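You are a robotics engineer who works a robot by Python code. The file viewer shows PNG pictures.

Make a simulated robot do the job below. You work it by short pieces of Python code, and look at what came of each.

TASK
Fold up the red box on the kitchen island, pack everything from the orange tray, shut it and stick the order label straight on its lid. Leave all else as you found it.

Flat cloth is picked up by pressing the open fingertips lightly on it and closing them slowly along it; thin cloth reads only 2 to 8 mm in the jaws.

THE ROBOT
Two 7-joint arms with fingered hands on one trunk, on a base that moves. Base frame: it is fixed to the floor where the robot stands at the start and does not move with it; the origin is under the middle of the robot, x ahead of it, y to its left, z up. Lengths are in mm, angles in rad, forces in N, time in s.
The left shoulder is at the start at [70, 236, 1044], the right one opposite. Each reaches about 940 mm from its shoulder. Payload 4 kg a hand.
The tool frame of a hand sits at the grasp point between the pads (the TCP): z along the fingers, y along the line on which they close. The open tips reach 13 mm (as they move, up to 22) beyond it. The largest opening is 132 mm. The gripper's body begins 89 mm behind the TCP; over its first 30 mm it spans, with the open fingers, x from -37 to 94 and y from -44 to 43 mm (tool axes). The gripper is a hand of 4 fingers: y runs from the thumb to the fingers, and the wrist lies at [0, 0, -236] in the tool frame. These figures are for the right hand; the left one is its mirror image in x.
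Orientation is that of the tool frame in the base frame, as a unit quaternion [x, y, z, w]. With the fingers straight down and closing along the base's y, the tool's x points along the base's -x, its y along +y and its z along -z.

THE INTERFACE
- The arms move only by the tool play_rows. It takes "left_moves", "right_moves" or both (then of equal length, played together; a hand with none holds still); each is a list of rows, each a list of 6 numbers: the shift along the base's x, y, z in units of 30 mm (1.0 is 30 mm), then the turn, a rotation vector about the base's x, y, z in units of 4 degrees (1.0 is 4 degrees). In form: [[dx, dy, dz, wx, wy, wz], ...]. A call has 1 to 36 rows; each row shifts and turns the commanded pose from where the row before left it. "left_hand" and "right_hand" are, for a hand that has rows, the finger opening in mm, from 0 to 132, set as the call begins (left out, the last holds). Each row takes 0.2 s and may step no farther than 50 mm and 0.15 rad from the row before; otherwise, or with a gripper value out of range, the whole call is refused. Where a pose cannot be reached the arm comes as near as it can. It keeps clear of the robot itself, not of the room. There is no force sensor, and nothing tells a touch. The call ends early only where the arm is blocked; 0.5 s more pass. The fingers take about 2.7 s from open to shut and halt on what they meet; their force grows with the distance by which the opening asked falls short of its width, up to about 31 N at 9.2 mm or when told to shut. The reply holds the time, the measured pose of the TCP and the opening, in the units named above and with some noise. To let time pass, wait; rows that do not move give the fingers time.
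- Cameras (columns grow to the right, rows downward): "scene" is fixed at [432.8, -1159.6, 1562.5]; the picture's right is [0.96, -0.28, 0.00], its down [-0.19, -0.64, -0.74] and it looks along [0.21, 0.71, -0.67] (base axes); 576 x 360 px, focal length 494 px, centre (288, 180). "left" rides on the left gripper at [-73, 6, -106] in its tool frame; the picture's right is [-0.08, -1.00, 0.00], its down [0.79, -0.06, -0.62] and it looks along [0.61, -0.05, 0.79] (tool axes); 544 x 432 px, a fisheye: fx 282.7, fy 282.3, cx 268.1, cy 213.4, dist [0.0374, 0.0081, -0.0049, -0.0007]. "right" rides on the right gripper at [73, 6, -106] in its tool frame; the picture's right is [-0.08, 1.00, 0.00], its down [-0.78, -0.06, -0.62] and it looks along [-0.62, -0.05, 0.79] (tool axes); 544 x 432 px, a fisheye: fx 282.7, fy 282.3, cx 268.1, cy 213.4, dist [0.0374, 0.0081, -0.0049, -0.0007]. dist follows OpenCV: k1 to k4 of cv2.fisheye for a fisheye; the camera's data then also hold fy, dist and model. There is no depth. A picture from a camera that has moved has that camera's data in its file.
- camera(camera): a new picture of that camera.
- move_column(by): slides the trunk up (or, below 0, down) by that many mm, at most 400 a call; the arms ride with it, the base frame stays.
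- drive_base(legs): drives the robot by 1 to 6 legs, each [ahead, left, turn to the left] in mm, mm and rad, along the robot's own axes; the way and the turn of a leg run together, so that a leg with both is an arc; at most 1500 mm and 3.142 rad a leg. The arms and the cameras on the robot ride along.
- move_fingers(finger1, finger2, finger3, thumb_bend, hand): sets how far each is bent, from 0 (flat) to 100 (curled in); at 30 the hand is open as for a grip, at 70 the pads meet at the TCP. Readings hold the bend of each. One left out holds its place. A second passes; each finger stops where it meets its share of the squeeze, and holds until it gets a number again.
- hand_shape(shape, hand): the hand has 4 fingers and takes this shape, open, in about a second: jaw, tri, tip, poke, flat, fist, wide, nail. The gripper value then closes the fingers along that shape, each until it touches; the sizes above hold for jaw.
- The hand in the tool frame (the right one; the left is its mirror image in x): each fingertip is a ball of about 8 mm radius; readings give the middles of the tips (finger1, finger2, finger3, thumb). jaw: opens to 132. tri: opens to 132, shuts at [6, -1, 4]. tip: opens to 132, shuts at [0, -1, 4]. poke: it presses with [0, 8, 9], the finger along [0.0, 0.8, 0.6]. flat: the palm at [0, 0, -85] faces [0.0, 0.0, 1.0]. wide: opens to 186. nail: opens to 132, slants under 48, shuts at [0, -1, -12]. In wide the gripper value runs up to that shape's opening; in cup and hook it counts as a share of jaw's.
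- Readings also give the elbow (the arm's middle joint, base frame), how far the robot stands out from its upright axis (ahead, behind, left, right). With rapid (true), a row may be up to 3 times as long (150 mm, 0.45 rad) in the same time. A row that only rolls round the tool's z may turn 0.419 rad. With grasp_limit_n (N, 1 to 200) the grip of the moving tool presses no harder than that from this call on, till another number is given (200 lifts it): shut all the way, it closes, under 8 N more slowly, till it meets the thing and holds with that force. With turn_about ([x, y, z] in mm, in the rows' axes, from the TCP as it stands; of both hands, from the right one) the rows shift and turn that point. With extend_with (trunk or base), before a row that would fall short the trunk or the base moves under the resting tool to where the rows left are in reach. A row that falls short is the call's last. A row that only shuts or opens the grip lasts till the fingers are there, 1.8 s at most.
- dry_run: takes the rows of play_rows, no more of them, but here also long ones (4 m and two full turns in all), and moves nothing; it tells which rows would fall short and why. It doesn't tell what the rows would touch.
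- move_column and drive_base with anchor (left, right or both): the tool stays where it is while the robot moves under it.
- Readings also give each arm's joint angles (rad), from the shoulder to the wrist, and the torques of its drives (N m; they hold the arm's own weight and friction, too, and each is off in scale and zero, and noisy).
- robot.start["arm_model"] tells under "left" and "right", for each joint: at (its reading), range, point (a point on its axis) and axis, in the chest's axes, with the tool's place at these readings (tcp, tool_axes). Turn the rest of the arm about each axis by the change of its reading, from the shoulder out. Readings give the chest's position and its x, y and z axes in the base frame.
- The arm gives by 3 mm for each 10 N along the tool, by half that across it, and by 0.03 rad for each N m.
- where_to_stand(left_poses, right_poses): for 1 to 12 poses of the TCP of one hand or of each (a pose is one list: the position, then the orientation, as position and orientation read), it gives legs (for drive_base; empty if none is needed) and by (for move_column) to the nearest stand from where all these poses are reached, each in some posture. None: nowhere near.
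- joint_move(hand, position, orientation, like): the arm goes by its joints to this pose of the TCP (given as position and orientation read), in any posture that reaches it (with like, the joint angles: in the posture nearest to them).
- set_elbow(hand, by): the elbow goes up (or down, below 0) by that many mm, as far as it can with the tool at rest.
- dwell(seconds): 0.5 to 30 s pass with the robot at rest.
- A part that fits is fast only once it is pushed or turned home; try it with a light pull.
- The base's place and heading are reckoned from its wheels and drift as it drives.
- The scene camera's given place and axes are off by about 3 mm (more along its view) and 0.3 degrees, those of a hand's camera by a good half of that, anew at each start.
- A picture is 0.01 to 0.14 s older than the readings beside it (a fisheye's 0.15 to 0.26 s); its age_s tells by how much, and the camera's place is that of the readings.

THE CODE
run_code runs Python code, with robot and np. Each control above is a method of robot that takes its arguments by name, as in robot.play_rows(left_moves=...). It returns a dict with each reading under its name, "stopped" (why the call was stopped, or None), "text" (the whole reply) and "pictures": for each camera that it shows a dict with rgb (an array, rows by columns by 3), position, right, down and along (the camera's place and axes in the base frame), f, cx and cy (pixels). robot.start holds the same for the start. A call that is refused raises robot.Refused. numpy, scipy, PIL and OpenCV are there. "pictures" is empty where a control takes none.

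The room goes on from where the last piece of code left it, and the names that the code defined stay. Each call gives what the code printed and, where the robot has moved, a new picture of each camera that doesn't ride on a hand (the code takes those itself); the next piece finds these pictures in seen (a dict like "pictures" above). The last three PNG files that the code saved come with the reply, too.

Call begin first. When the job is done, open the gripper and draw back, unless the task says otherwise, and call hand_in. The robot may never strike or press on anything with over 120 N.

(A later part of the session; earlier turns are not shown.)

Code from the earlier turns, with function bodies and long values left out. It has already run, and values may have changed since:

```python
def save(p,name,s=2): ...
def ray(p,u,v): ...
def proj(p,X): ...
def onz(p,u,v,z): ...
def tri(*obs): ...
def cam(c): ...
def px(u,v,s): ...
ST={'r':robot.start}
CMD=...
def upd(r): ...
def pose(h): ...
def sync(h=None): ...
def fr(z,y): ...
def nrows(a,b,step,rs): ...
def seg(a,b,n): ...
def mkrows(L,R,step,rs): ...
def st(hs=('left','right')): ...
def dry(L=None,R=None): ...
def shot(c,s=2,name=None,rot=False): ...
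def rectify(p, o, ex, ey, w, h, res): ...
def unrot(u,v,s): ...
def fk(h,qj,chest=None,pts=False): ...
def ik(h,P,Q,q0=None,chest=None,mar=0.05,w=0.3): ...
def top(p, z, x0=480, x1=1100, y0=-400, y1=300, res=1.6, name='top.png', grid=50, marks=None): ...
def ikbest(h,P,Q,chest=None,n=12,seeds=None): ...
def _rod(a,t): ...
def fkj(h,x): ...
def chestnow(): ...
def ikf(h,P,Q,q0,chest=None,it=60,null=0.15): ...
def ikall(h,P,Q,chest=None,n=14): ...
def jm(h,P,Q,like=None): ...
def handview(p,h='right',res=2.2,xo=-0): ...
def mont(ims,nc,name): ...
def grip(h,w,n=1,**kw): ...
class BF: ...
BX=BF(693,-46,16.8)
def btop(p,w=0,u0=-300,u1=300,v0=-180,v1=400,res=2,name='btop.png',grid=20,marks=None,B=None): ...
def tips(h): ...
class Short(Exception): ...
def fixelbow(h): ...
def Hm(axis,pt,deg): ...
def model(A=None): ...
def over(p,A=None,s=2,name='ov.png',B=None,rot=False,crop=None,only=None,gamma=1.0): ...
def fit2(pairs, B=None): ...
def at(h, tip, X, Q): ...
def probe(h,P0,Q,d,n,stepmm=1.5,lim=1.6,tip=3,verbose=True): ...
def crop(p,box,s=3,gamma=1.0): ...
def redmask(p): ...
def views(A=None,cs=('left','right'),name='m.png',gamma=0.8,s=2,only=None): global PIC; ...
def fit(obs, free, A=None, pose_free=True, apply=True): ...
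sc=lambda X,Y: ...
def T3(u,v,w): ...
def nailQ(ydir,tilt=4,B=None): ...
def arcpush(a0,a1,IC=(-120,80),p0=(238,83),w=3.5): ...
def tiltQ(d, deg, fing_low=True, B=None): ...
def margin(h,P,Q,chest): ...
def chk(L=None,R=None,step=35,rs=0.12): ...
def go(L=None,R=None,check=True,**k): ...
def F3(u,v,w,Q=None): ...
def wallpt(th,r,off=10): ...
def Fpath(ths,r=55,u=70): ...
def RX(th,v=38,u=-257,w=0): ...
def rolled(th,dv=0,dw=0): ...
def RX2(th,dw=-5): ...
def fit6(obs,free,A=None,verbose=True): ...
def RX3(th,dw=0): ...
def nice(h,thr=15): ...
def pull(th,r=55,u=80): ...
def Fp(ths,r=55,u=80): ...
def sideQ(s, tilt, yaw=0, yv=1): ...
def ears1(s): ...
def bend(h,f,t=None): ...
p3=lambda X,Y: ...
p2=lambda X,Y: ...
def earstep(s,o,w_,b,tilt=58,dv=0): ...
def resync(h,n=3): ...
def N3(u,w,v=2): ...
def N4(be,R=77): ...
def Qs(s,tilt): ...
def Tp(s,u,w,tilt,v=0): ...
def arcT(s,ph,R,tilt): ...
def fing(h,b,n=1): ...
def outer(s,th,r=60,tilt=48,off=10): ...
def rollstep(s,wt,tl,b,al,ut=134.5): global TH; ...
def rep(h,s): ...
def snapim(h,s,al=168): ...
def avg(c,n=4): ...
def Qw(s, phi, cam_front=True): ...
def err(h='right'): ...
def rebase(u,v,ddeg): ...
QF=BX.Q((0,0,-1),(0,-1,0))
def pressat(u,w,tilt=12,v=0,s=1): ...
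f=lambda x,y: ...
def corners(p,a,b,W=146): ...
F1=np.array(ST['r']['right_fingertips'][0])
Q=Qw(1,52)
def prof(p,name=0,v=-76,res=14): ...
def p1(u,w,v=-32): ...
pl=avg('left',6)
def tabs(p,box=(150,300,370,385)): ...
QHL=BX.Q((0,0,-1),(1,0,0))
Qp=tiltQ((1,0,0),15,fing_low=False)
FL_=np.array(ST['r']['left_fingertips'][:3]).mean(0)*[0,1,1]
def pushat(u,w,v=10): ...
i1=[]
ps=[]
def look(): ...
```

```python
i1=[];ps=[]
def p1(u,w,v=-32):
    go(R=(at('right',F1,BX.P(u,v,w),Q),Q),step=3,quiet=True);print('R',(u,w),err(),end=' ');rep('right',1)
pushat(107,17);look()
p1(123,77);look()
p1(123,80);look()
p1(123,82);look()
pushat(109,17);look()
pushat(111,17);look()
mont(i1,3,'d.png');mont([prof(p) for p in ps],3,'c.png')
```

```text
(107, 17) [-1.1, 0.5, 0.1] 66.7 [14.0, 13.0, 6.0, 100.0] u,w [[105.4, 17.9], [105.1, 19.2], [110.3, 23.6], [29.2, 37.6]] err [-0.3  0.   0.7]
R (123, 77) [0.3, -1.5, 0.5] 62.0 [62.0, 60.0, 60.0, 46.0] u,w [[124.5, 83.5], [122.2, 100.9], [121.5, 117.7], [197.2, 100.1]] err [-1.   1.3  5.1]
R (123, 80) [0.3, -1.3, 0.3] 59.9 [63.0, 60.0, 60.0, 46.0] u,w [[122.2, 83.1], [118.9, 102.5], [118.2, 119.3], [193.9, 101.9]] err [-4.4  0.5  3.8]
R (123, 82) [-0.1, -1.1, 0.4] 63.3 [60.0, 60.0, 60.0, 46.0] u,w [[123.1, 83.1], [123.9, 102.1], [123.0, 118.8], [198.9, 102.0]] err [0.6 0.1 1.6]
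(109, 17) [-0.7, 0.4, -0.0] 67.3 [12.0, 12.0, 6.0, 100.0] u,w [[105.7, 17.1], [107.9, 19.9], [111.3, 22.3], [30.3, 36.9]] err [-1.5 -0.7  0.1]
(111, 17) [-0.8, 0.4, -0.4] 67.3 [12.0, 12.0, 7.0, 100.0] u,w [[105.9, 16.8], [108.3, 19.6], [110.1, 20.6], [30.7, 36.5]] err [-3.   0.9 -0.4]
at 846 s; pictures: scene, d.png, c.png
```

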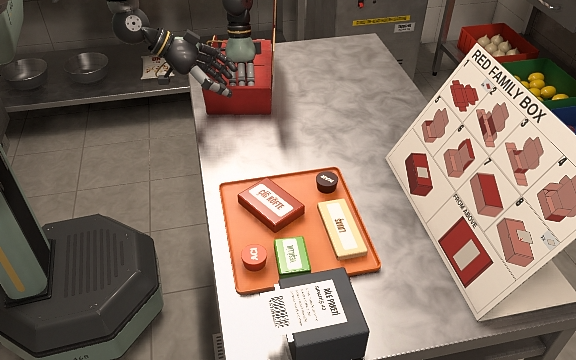

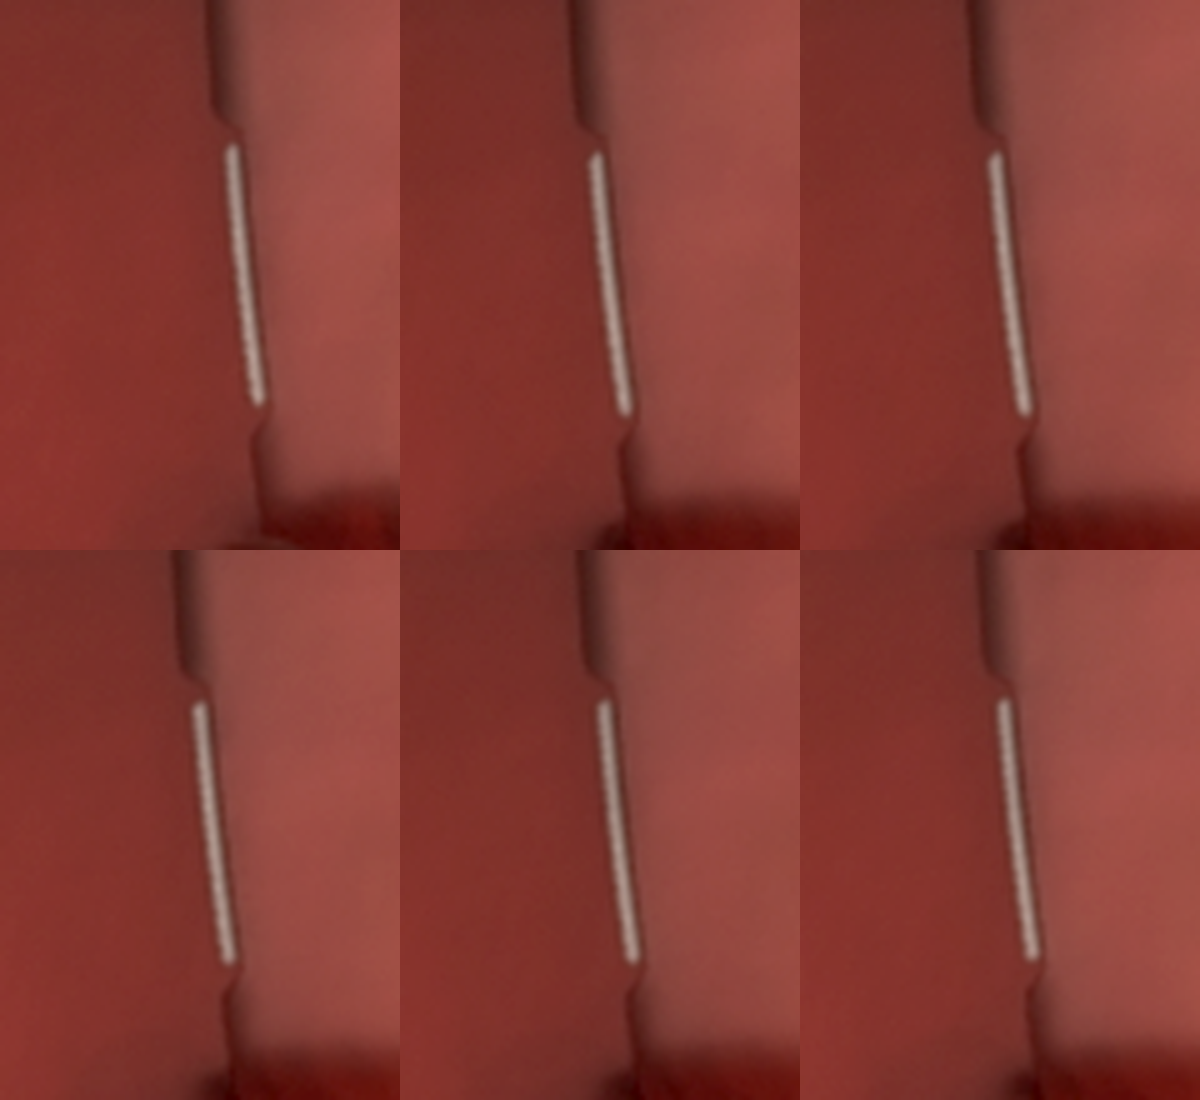

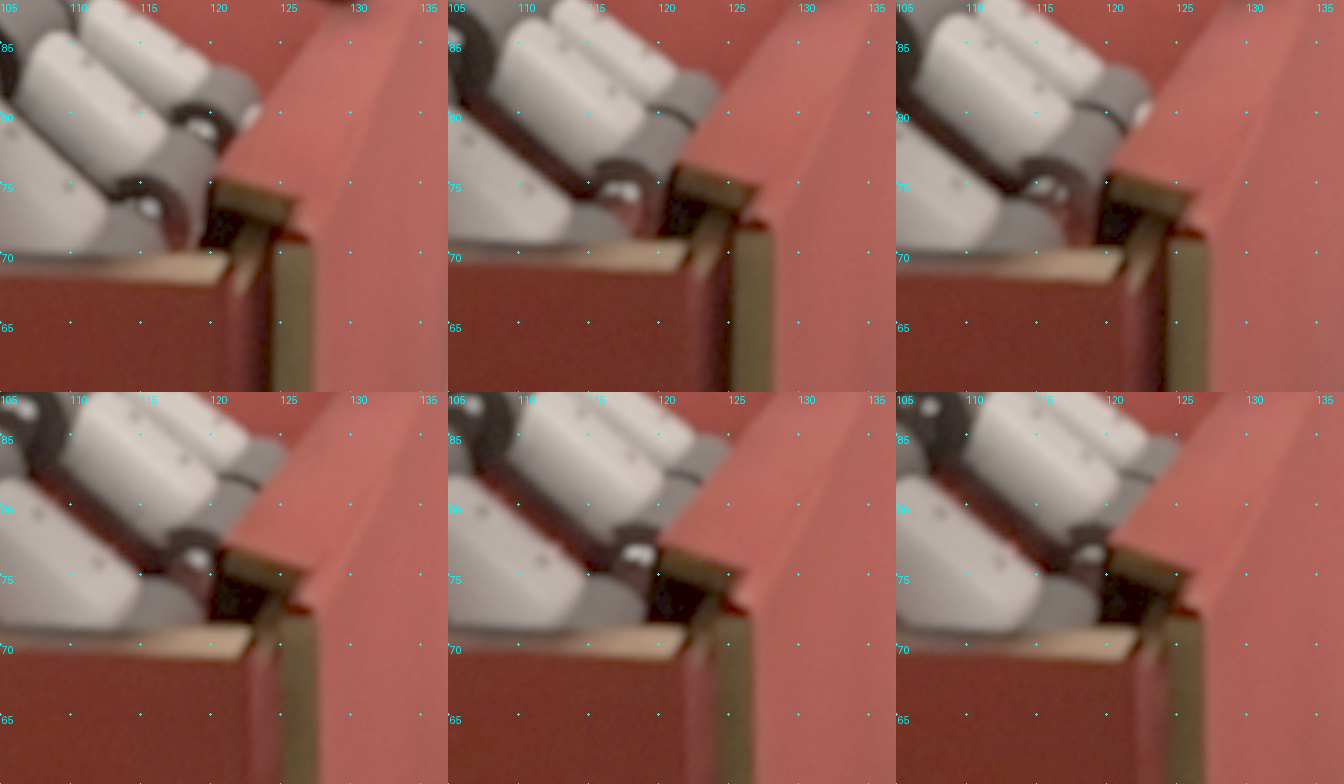

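```python
pushat(98,17)
pl=avg('left',4)
btop(pl,0,-150,140,-100,100,4,'btop.png',grid=10)
prof(avg('right')).save('c.png')
```

```text
(98, 17) [-0.6, 0.3, -0.0] 69.2 [9.0, 12.0, 4.0, 100.0] u,w [[101.8, 20.2], [100.2, 19.4], [103.6, 23.6], [22.8, 36.6]] err [ 1.8  1.  -0.2]
at 847 s; pictures: scene, btop.png, c.png
```

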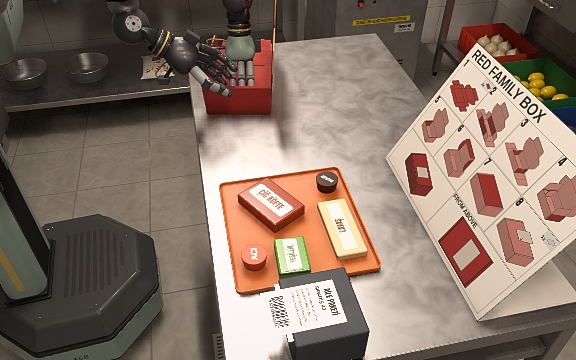

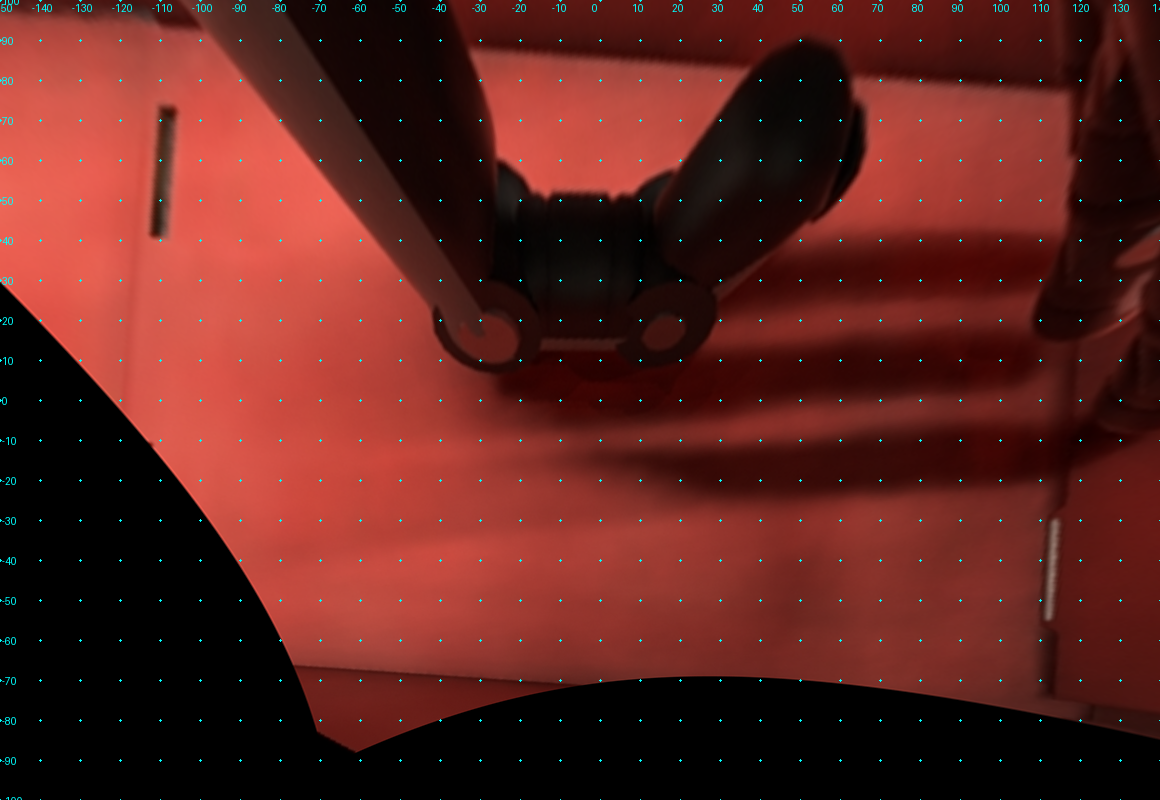

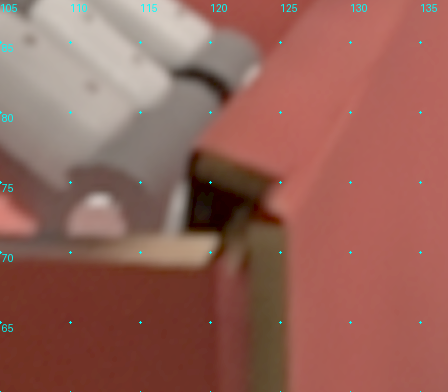

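```python
rebase(4.9,6.7,-4.0)
Qp=tiltQ((1,0,0),15,fing_low=False)
bend('left',14,100);FL_=np.array(ST['r']['left_fingertips'][:3]).mean(0)*[0,1,1]
pushat(90,17,-28)
RP=CMD['right'][0].copy();print(BX.inv(tips('right'))[0])
i1=[];ps=[]
def look():
    p=avg('left',3);i1.append(btop(p,0,100,130,-65,-20,12,None,grid=5));ps.append(avg('right',2))
def rz(dz,du=0):
    go(R=(RP+BX.u*du+[0,0,dz],CMD['right'][1]),step=2,quiet=True);print('R',dz,err(),end=' ');rep('right',1)
look()
pushat(101,17,-28);look()
pushat(104,17,-28);look()
rz(1.5);rep('left',1);look()
pushat(106,17,-28);look()
rz(3);rep('left',1);look()
mont(i1,3,'d.png');mont([prof(p) for p in ps],3,'c.png')
```

```text
BX [632.4 -14.1 862. ] -15.4
(90, 17) [-0.4, 0.3, -0.1] 67.2 [14.0, 14.0, 14.0, 100.0] u,w [[90.7, 18.0], [90.0, 18.2], [89.6, 16.9], [14.5, 38.2]] err [ 0.8  0.6 -0. ]
[117.8 -29.1  83. ]
(101, 17) [-0.3, 0.3, -0.1] 67.2 [14.0, 14.0, 14.0, 100.0] u,w [[100.1, 17.5], [99.5, 17.7], [99.0, 16.5], [23.9, 37.9]] err [-0.9 -1.  -0.3]
(104, 17) [-0.5, 0.4, -0.1] 67.1 [14.0, 14.0, 14.0, 100.0] u,w [[104.0, 17.9], [103.3, 18.2], [102.8, 16.9], [27.7, 38.0]] err [ 0.1 -0.3 -0.2]
R 1.5 [-0.3, -1.2, 0.4] 64.2 [60.0, 60.0, 60.0, 46.0] u,w [[118.3, 84.1], [118.4, 103.2], [116.7, 119.9], [193.3, 103.3]] err [-1.3  3.4  1.2]
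67.1 [14.0, 14.0, 14.0, 100.0] u,w [[104.3, 17.2], [103.6, 17.4], [103.2, 16.1], [28.1, 37.4]] err [ 0.4  0.1 -0.8]
(106, 17) [-0.4, 0.3, -0.1] 67.1 [14.0, 14.0, 14.0, 100.0] u,w [[105.2, 17.5], [104.5, 17.7], [104.9, 16.6], [28.9, 37.7]] err [-0.8  1.2 -0.5]
R 3 [-0.5, -1.1, 0.4] 63.7 [60.0, 60.0, 60.0, 46.0] u,w [[118.9, 83.4], [118.6, 102.1], [116.7, 118.8], [193.5, 102.5]] err [-1.2  2.6 -1.3]
67.1 [14.0, 14.0, 13.0, 100.0] u,w [[105.2, 17.5], [102.9, 17.6], [105.7, 17.7], [28.9, 37.7]] err [-0.8  1.2 -0.5]
at 854 s; pictures: scene, d.png, c.png
```

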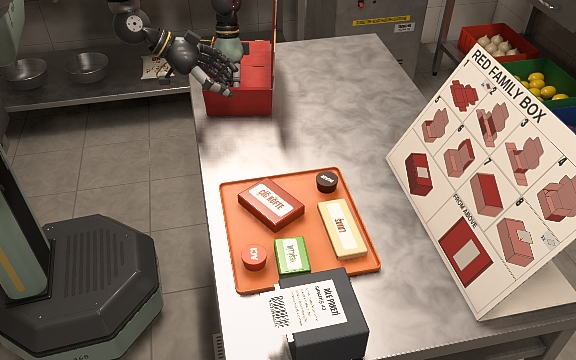

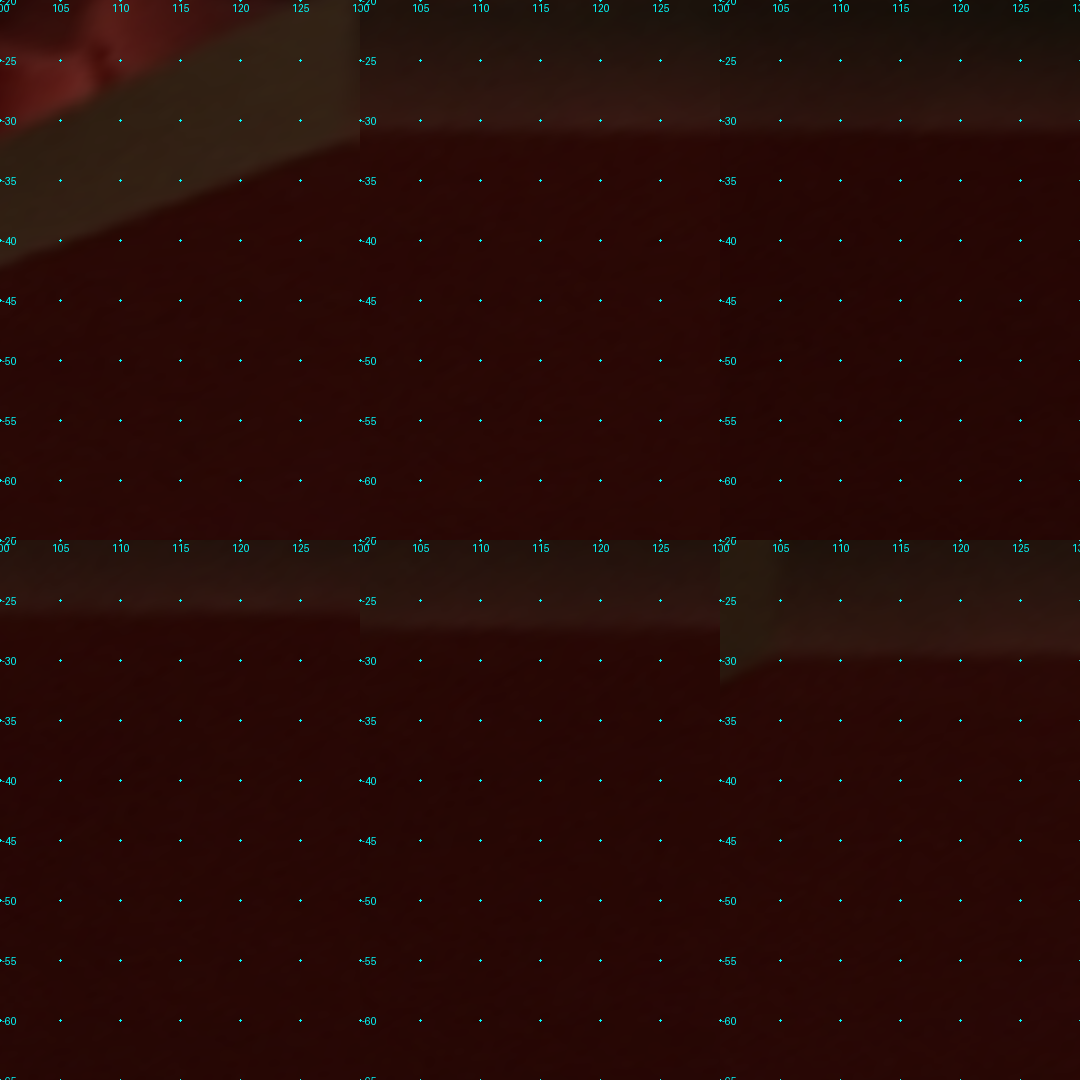

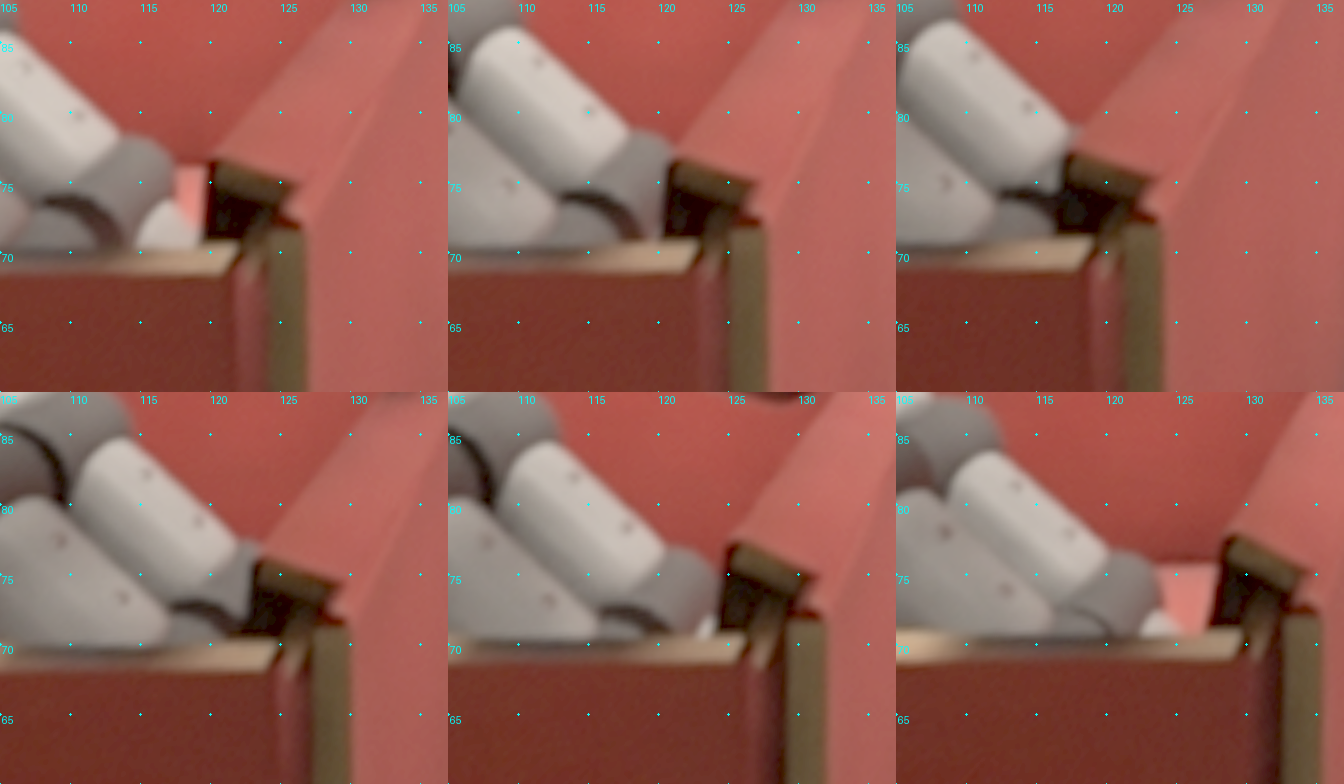

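```python
pushat(55,22,-20)
go(R=(CMD['right'][0]+[0,0,35],CMD['right'][1]),step=6,quiet=True)
go(L=(BX.P(-45,5,45),QHL),step=10,quiet=True)
grip('left',60,3)
QF=BX.Q((0,0,-1),(0,-1,0))
go(L=[(BX.P(-50,5,100),QHL),(BX.P(-60,5,100),QF)],step=12,rs=0.1,quiet=True)
go(R=(BX.P(150,-20,135),Qw(1,0)),step=12,rh=70,quiet=True)
grip('left',100,3)
pl=avg('left',4)
btop(pl,0,-150,150,-110,110,4,'btop.png',grid=10)
views({'R2':60,'R3':95},('right',),0.7)
```

```text
(55, 22) [-0.4, 0.3, -0.1] 67.1 [14.0, 14.0, 14.0, 100.0] u,w [[54.7, 24.4], [52.4, 24.5], [53.6, 23.6], [-21.5, 44.6]] err [-0.3 -0.1  1.4]
at 870 s; pictures: scene, btop.png, ov_right.png
```

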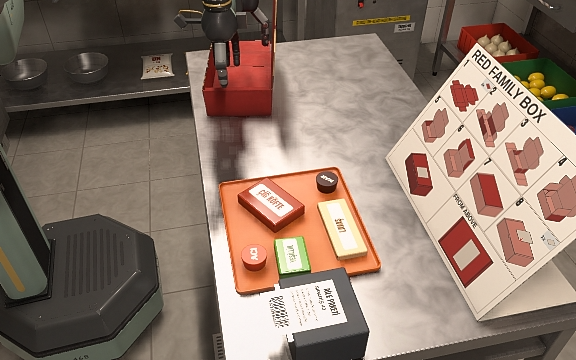

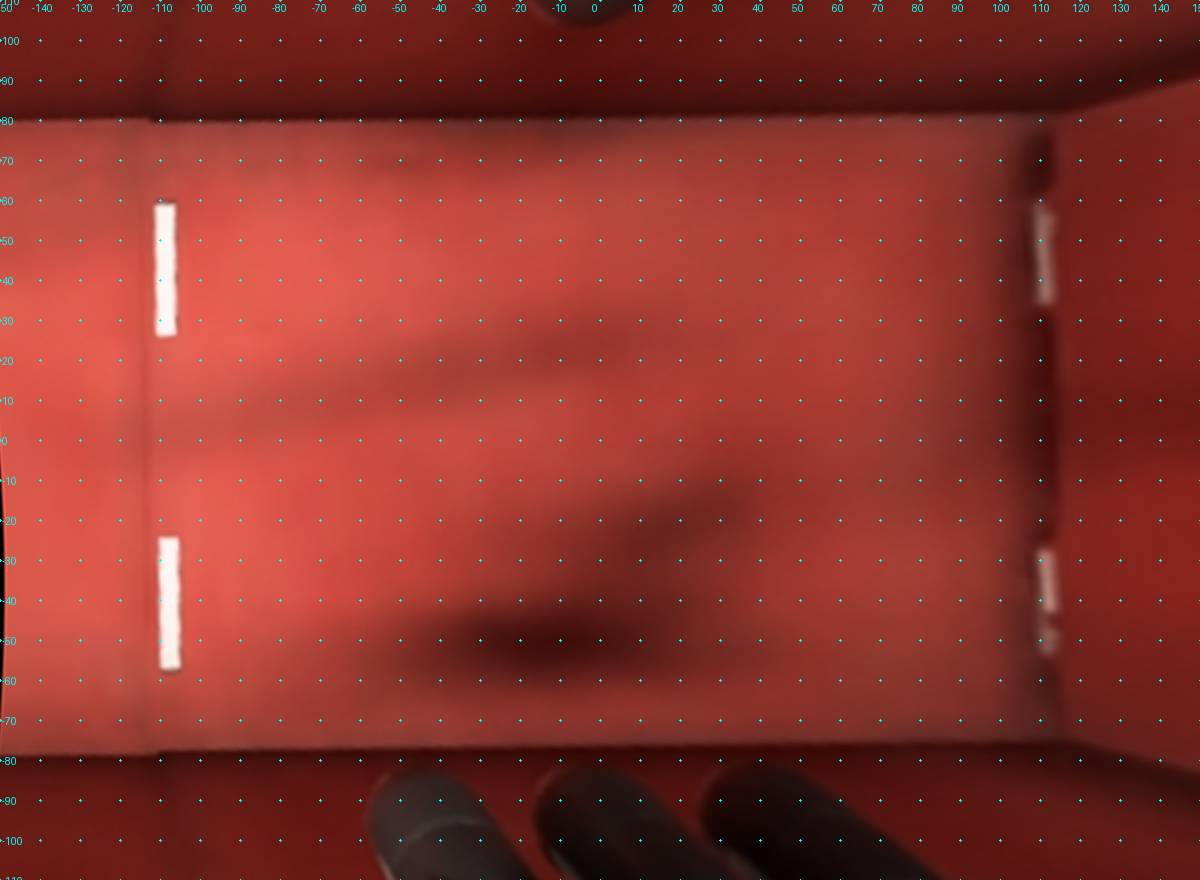

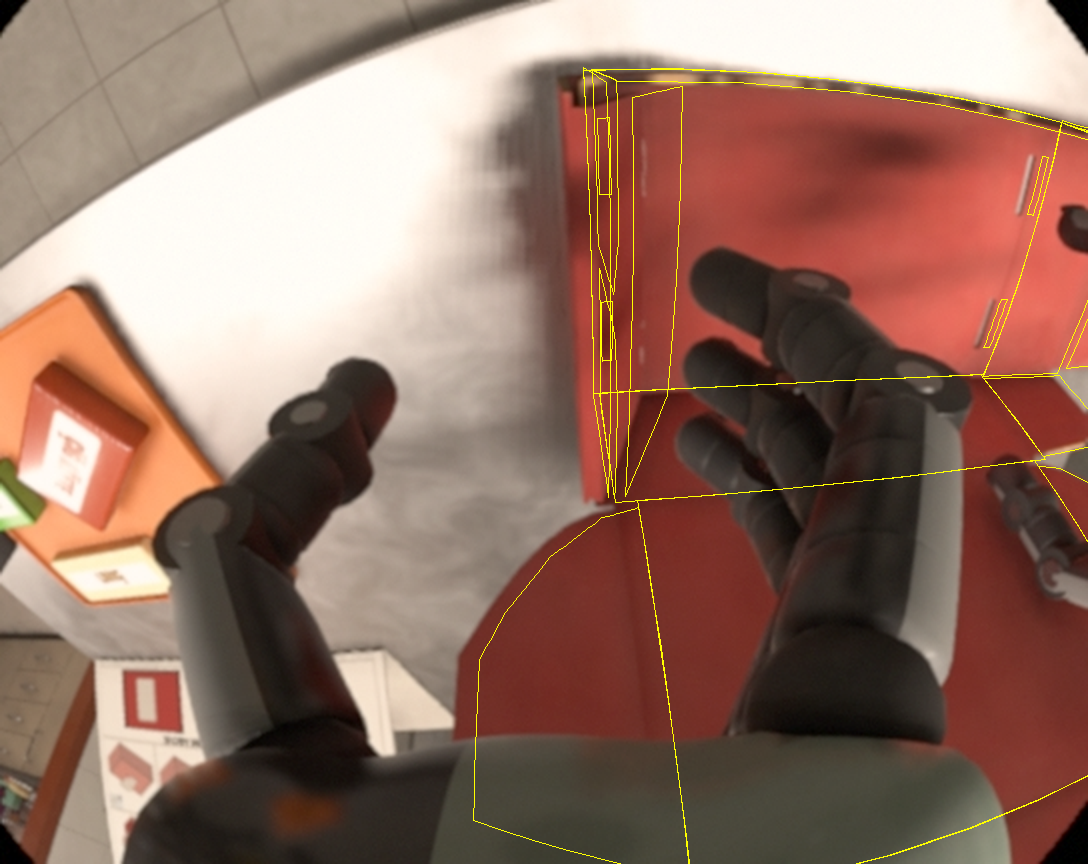

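```python
rebase(9.2,2.2,0.6)
QF=BX.Q((0,0,-1),(0,-1,0))
go(L=[(BX.P(-40,0,90),QF),(BX.P(-40,0,22),QF)],step=15,quiet=True)
go(L=[(BX.P(-40,0,7),QF)],step=3)
resync('right',2)
go(R=[(BX.P(115,0,120),Qw(1,0)),(BX.P(115,0,45),Qw(1,0))],step=12,quiet=True)
go(R=[(BX.P(115,0,36),Qw(1,30))],step=6,rh=40,quiet=True); rep('right',1)
i1=[];ps=[]
def look():
    i1.append(crop(avg('left',3),(170,315,330,355),5,0.7));ps.append(avg('right',2))
look()
go(R=(BX.P(118,0,34),Qw(1,30)),step=1,rh=22,quiet=True);rep('right',1);look()
go(R=(BX.P(120.5,0,33),Qw(1,30)),step=1,rh=0,quiet=True,grasp_limit_n=7);grip('right',0,10); rep('right',1);look()
grip('right',0,6,grasp_limit_n=15); rep('right',1);look()
mont(i1,2,'d.png');mont([prof(p) for p in ps],4,'c.png')
```

```text
BX [632.  -23.5 862. ] -14.8
left pos [643.1  15.6 876.4] err [0.9 0.5 7.4] rerr [0.1 0.5 0.1] z [-0.01, 0.0, -1.0] y [-0.97, 0.25, 0.01] w 99.4 jaw q [1.78, -0.16, -2.22, 0.96, -1.09, 0.56, -0.64]
40.4 [58.0, 58.0, 58.0, 57.0] u,w [[87.6, 20.8], [88.5, 32.2], [86.9, 44.6], [145.2, 34.4]] err [ 0.5 -1.2  1.2]
22.8 [63.0, 64.0, 64.0, 63.0] u,w [[100.8, 19.1], [100.1, 30.7], [99.3, 43.3], [139.4, 33.4]] err [ 1.  -0.5  1.1]
11.2 [66.0, 68.0, 68.0, 67.0] u,w [[106.2, 17.0], [110.9, 29.0], [110.3, 40.2], [133.5, 30.8]] err [ 0.5  0.2 -0.6]
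8.7 [68.0, 69.0, 69.0, 68.0] u,w [[110.6, 17.4], [109.7, 29.4], [111.3, 39.9], [132.4, 29.7]] err [ 0.7  0.2 -0.5]
at 887 s; pictures: scene, d.png, c.png
```

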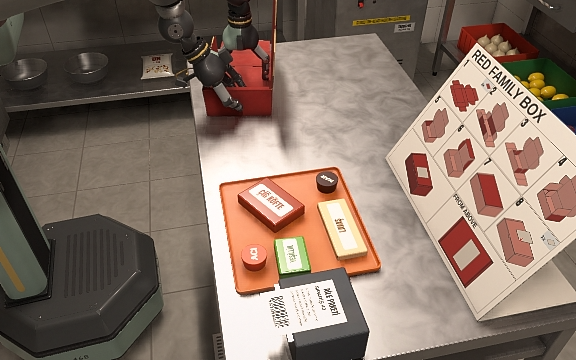

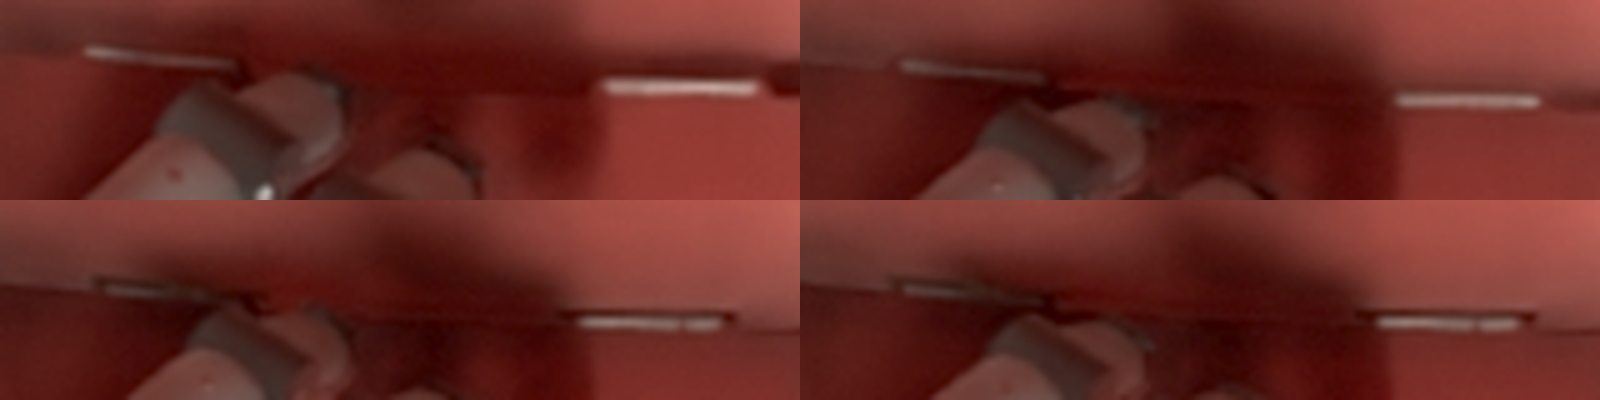

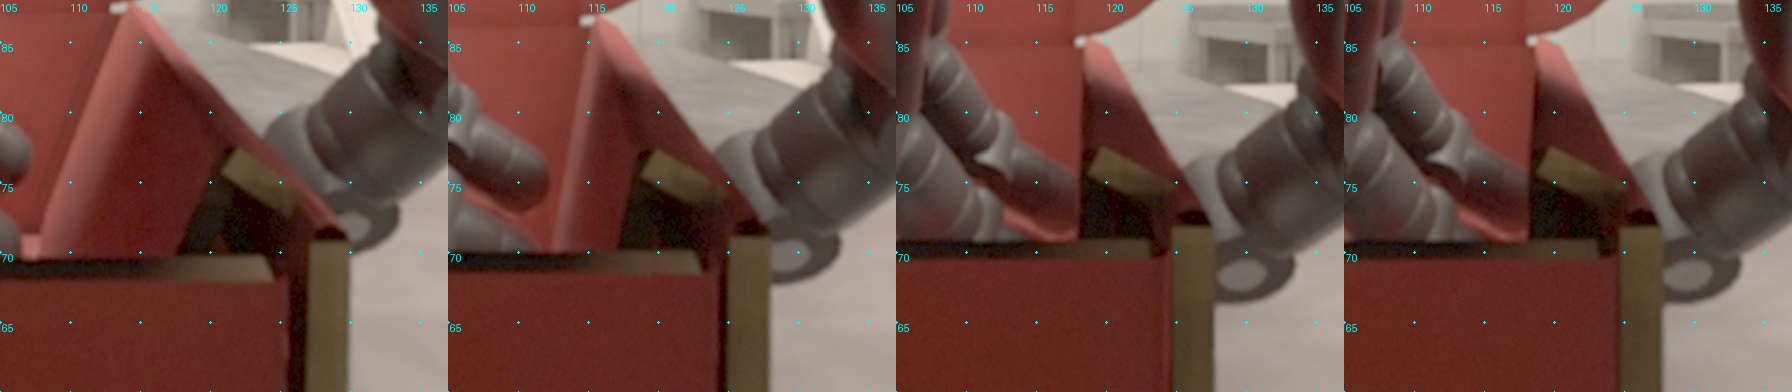

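```python
Q=Qw(1,58)
print(chk(R=(BX.P(120.5,12,74),Q)))
grip('right',0,2,grasp_limit_n=20)
bend('right',[69,52,52],68); rep('right',1)
i1=[];ps=[];look()
go(R=(BX.P(120.5,6,55),Qw(1,45)),step=3,rs=0.04,quiet=True); rep('right',1);look()
go(R=(BX.P(120.5,12,74),Q),step=3,rs=0.04,quiet=True); rep('right',1);look()
mont(i1,2,'d.png');mont([prof(p) for p in ps],4,'c.png')
views({'R2':66,'R3':114},('right',),0.7)
```

```text
True
18.9 [68.0, 55.0, 54.0, 68.0] u,w [[109.6, 15.3], [86.7, 28.6], [85.8, 40.8], [134.6, 28.6]] err [-0.5  0.5 -0.1]
19.0 [68.0, 53.0, 53.0, 68.0] u,w [[111.0, 35.7], [84.4, 53.7], [85.1, 70.7], [136.1, 53.1]] err [ 1.  -0.2  1.9]
17.5 [68.0, 53.0, 53.0, 68.0] u,w [[111.0, 52.7], [84.2, 72.4], [85.1, 92.6], [134.3, 72.9]] err [ 0.8 -0.   0.7]
at 893 s; pictures: scene, d.png, c.png, ov_right.png
```

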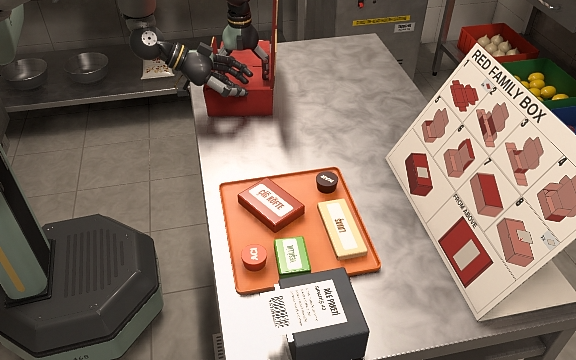

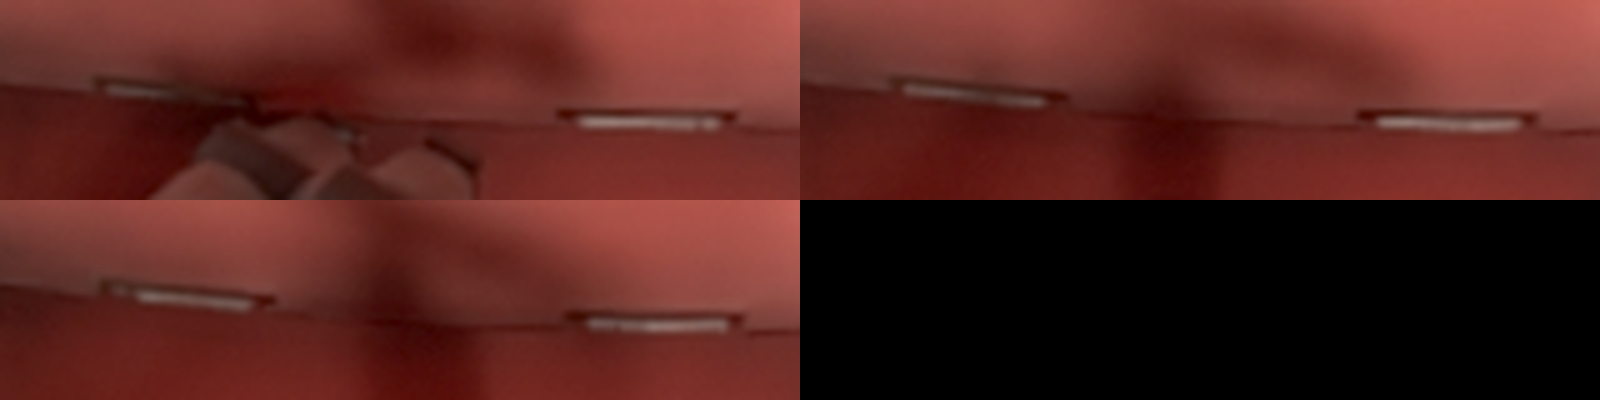

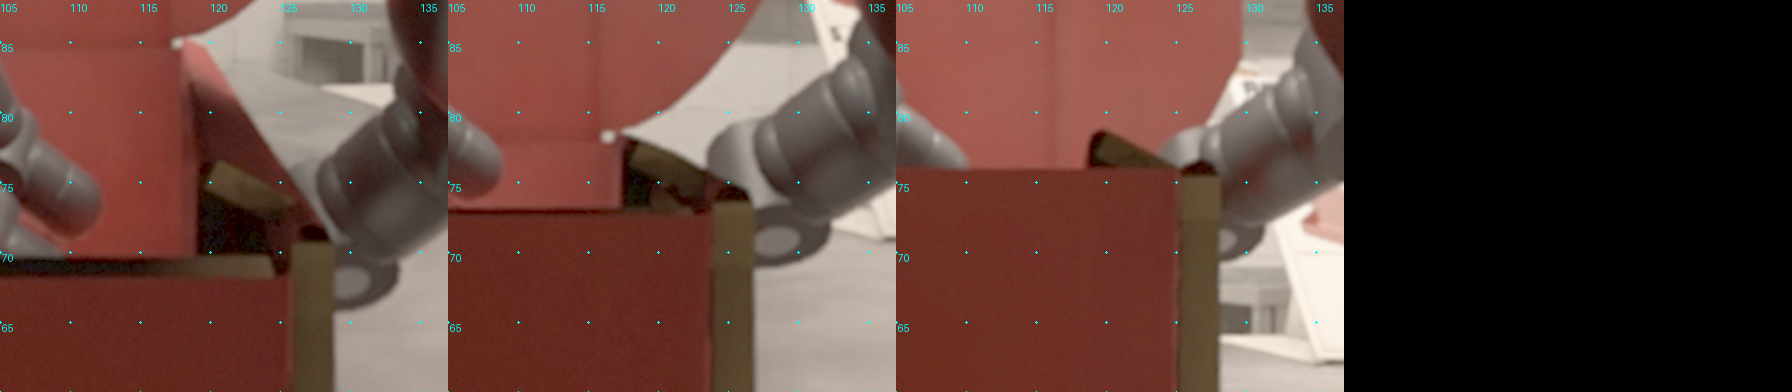

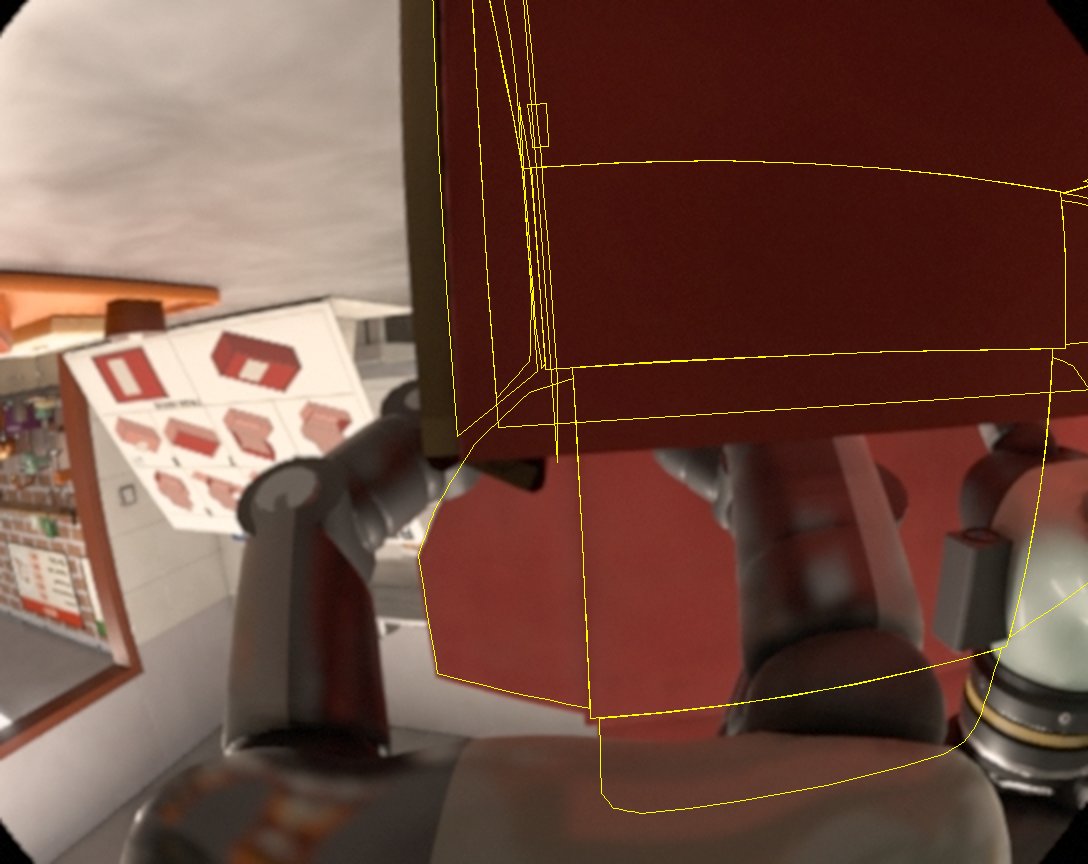

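```python
i1=[];ps=[]
upd(robot.move_fingers(hand='right',finger3=73)); rep('right',1)
for w in (68,65,62,59,56):
    go(R=(BX.P(120.5,10,w),Q),step=2,quiet=True);print(w,err(),np.round(ST['r']['right_joint torques'][0],1),end=' '); rep('right',1);look()
mont(i1,2,'d.png');mont([prof(p) for p in ps],3,'c.png')
```

```text
18.0 [69.0, 53.0, 70.0, 68.0] u,w [[108.9, 53.2], [82.1, 72.8], [108.9, 93.0], [132.9, 73.0]] err [-1.3  0.9  1.2]
68 [-0.3, -1.1, 0.3] 17.7 18.3 [69.0, 53.0, 73.0, 68.0] u,w [[111.2, 47.0], [82.4, 67.2], [116.8, 88.3], [133.7, 67.9]] err [-0.9  0.8  1.6]
65 [-0.2, -1.2, -0.0] 15.7 17.4 [69.0, 53.0, 73.0, 68.0] u,w [[110.8, 45.5], [84.6, 65.2], [119.0, 86.3], [133.8, 66.6]] err [1.2 0.9 2.6]
62 [-0.2, -1.3, 0.2] 14.7 19.0 [68.0, 53.0, 73.0, 68.0] u,w [[109.6, 41.9], [83.4, 62.4], [117.9, 83.7], [134.2, 62.4]] err [0.  0.6 2.8]
59 [-0.6, -1.7, 0.2] 12.0 18.8 [68.0, 53.0, 73.0, 68.0] u,w [[110.4, 40.6], [83.9, 60.4], [117.6, 82.6], [134.3, 61.7]] err [0.5 1.1 3.9]
56 [-0.4, -2.0, 0.4] 9.7 19.1 [68.0, 53.0, 73.0, 68.0] u,w [[109.6, 41.7], [83.5, 62.2], [117.6, 83.8], [135.3, 62.1]] err [0.2 1.7 8.5]
at 899 s; pictures: scene, d.png, c.png
```

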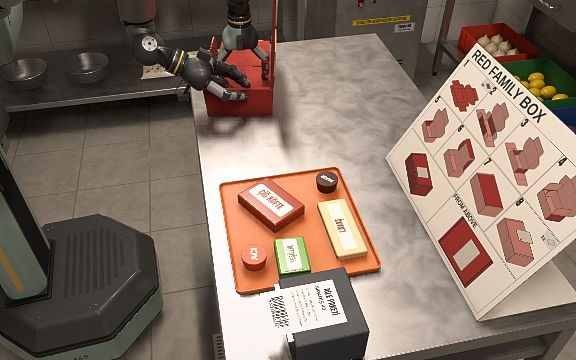

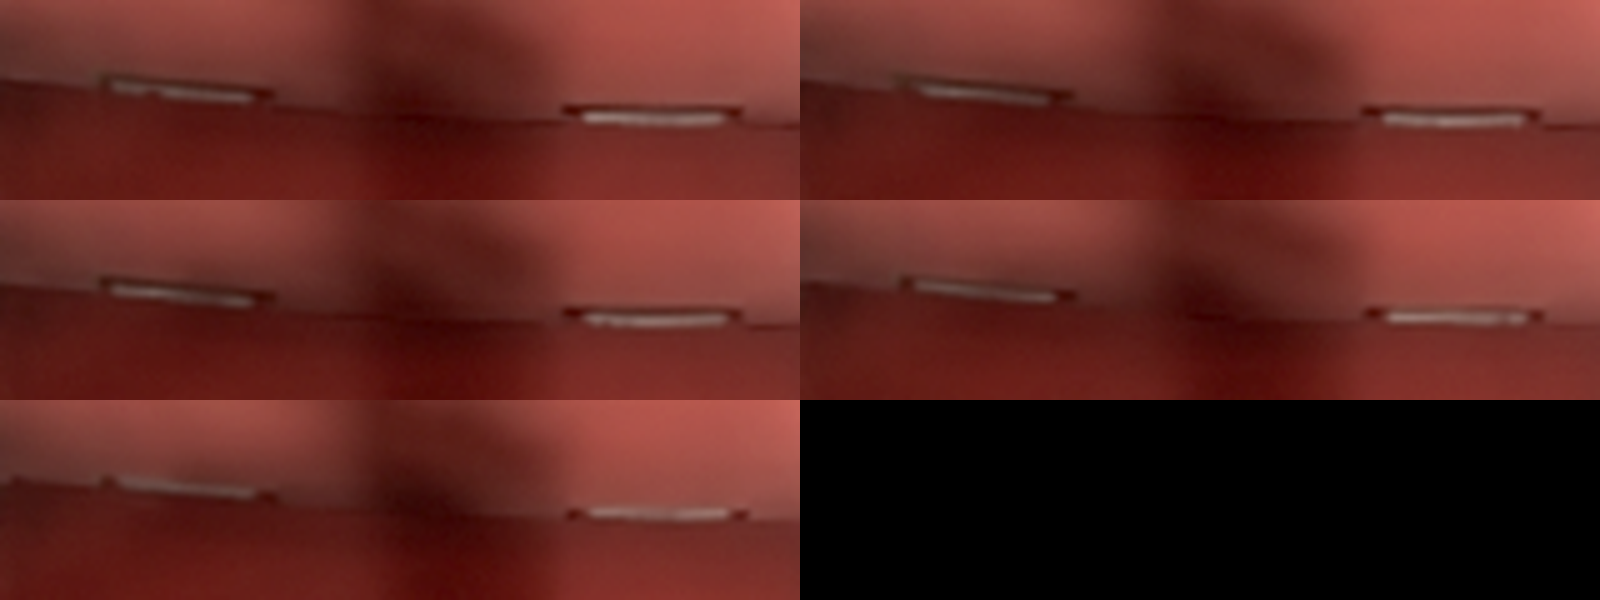

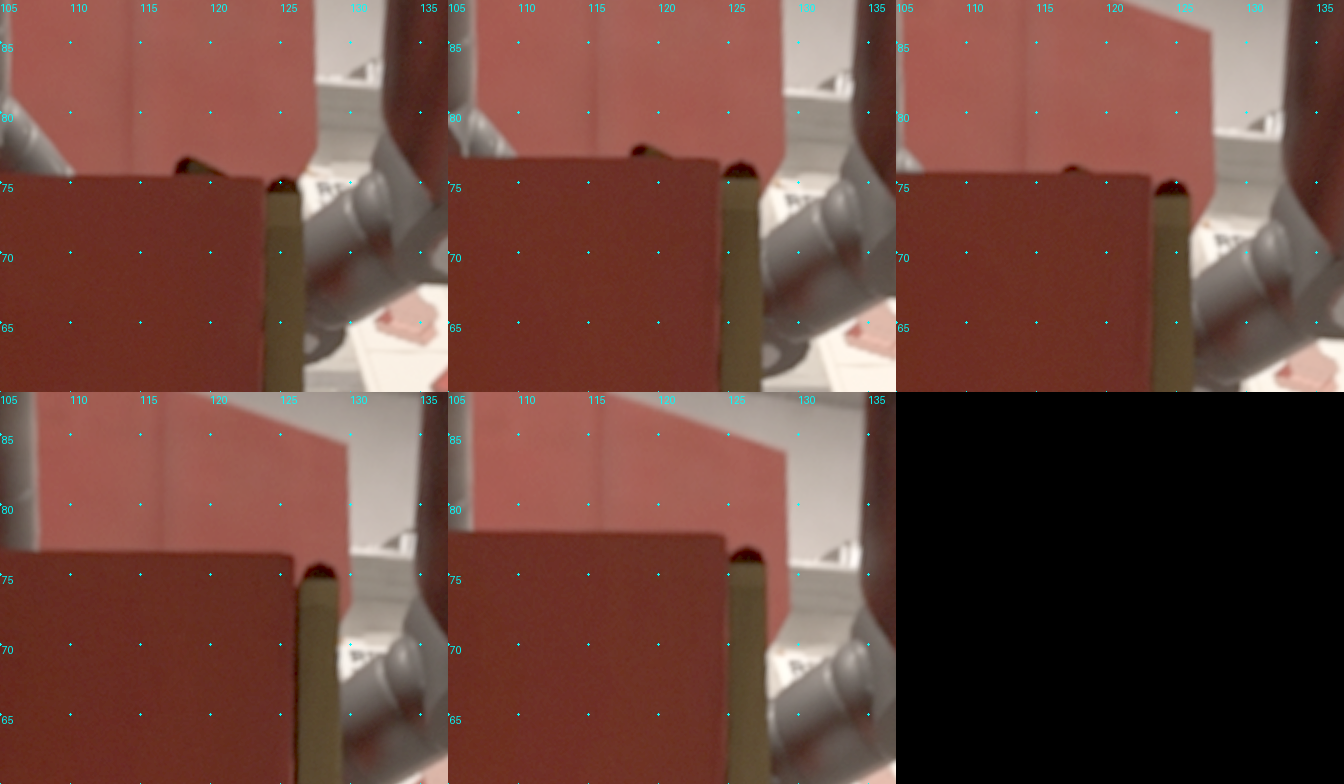

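```python
i1=[];ps=[]
go(R=(BX.P(120.5,10,53),Q),step=2,quiet=True);print(err(),np.round(ST['r']['right_joint torques'][0],1),end=' '); rep('right',1);look()
upd(robot.move_fingers(hand='right',finger1=55,thumb_bend=58)); rep('right',1);look()
go(R=(BX.P(120.5,10,62),Q),step=2,quiet=True); rep('right',1);look()
go(R=(BX.P(120.5,10,78),Q),step=3,quiet=True); rep('right',1);look()
upd(robot.dwell(seconds=2));look()
go(R=(BX.P(120.5,0,80),Qw(1,50)),step=3,quiet=True); look()
mont(i1,2,'d.png');mont([prof(p) for p in ps[3:]],3,'c.png')
```

```text
[-0.6, -2.4, 0.4] 5.7 19.5 [69.0, 53.0, 74.0, 66.0] u,w [[109.5, 40.2], [82.1, 60.3], [118.2, 82.9], [134.9, 61.1]] err [-1.3  1.3  9.7]
51.7 [56.0, 53.0, 75.0, 57.0] u,w [[86.2, 39.7], [81.6, 59.3], [118.7, 83.1], [149.8, 60.4]] err [-1.8  3.8  8.7]
52.0 [55.0, 53.0, 74.0, 57.0] u,w [[87.9, 40.5], [84.0, 60.4], [120.2, 83.1], [151.6, 61.5]] err [0.6 0.  0.9]
53.1 [55.0, 52.0, 75.0, 57.0] u,w [[88.4, 56.9], [84.5, 76.8], [121.0, 99.5], [151.8, 77.8]] err [ 1.1 -0.1  1.3]
at 908 s; pictures: scene, d.png, c.png
```

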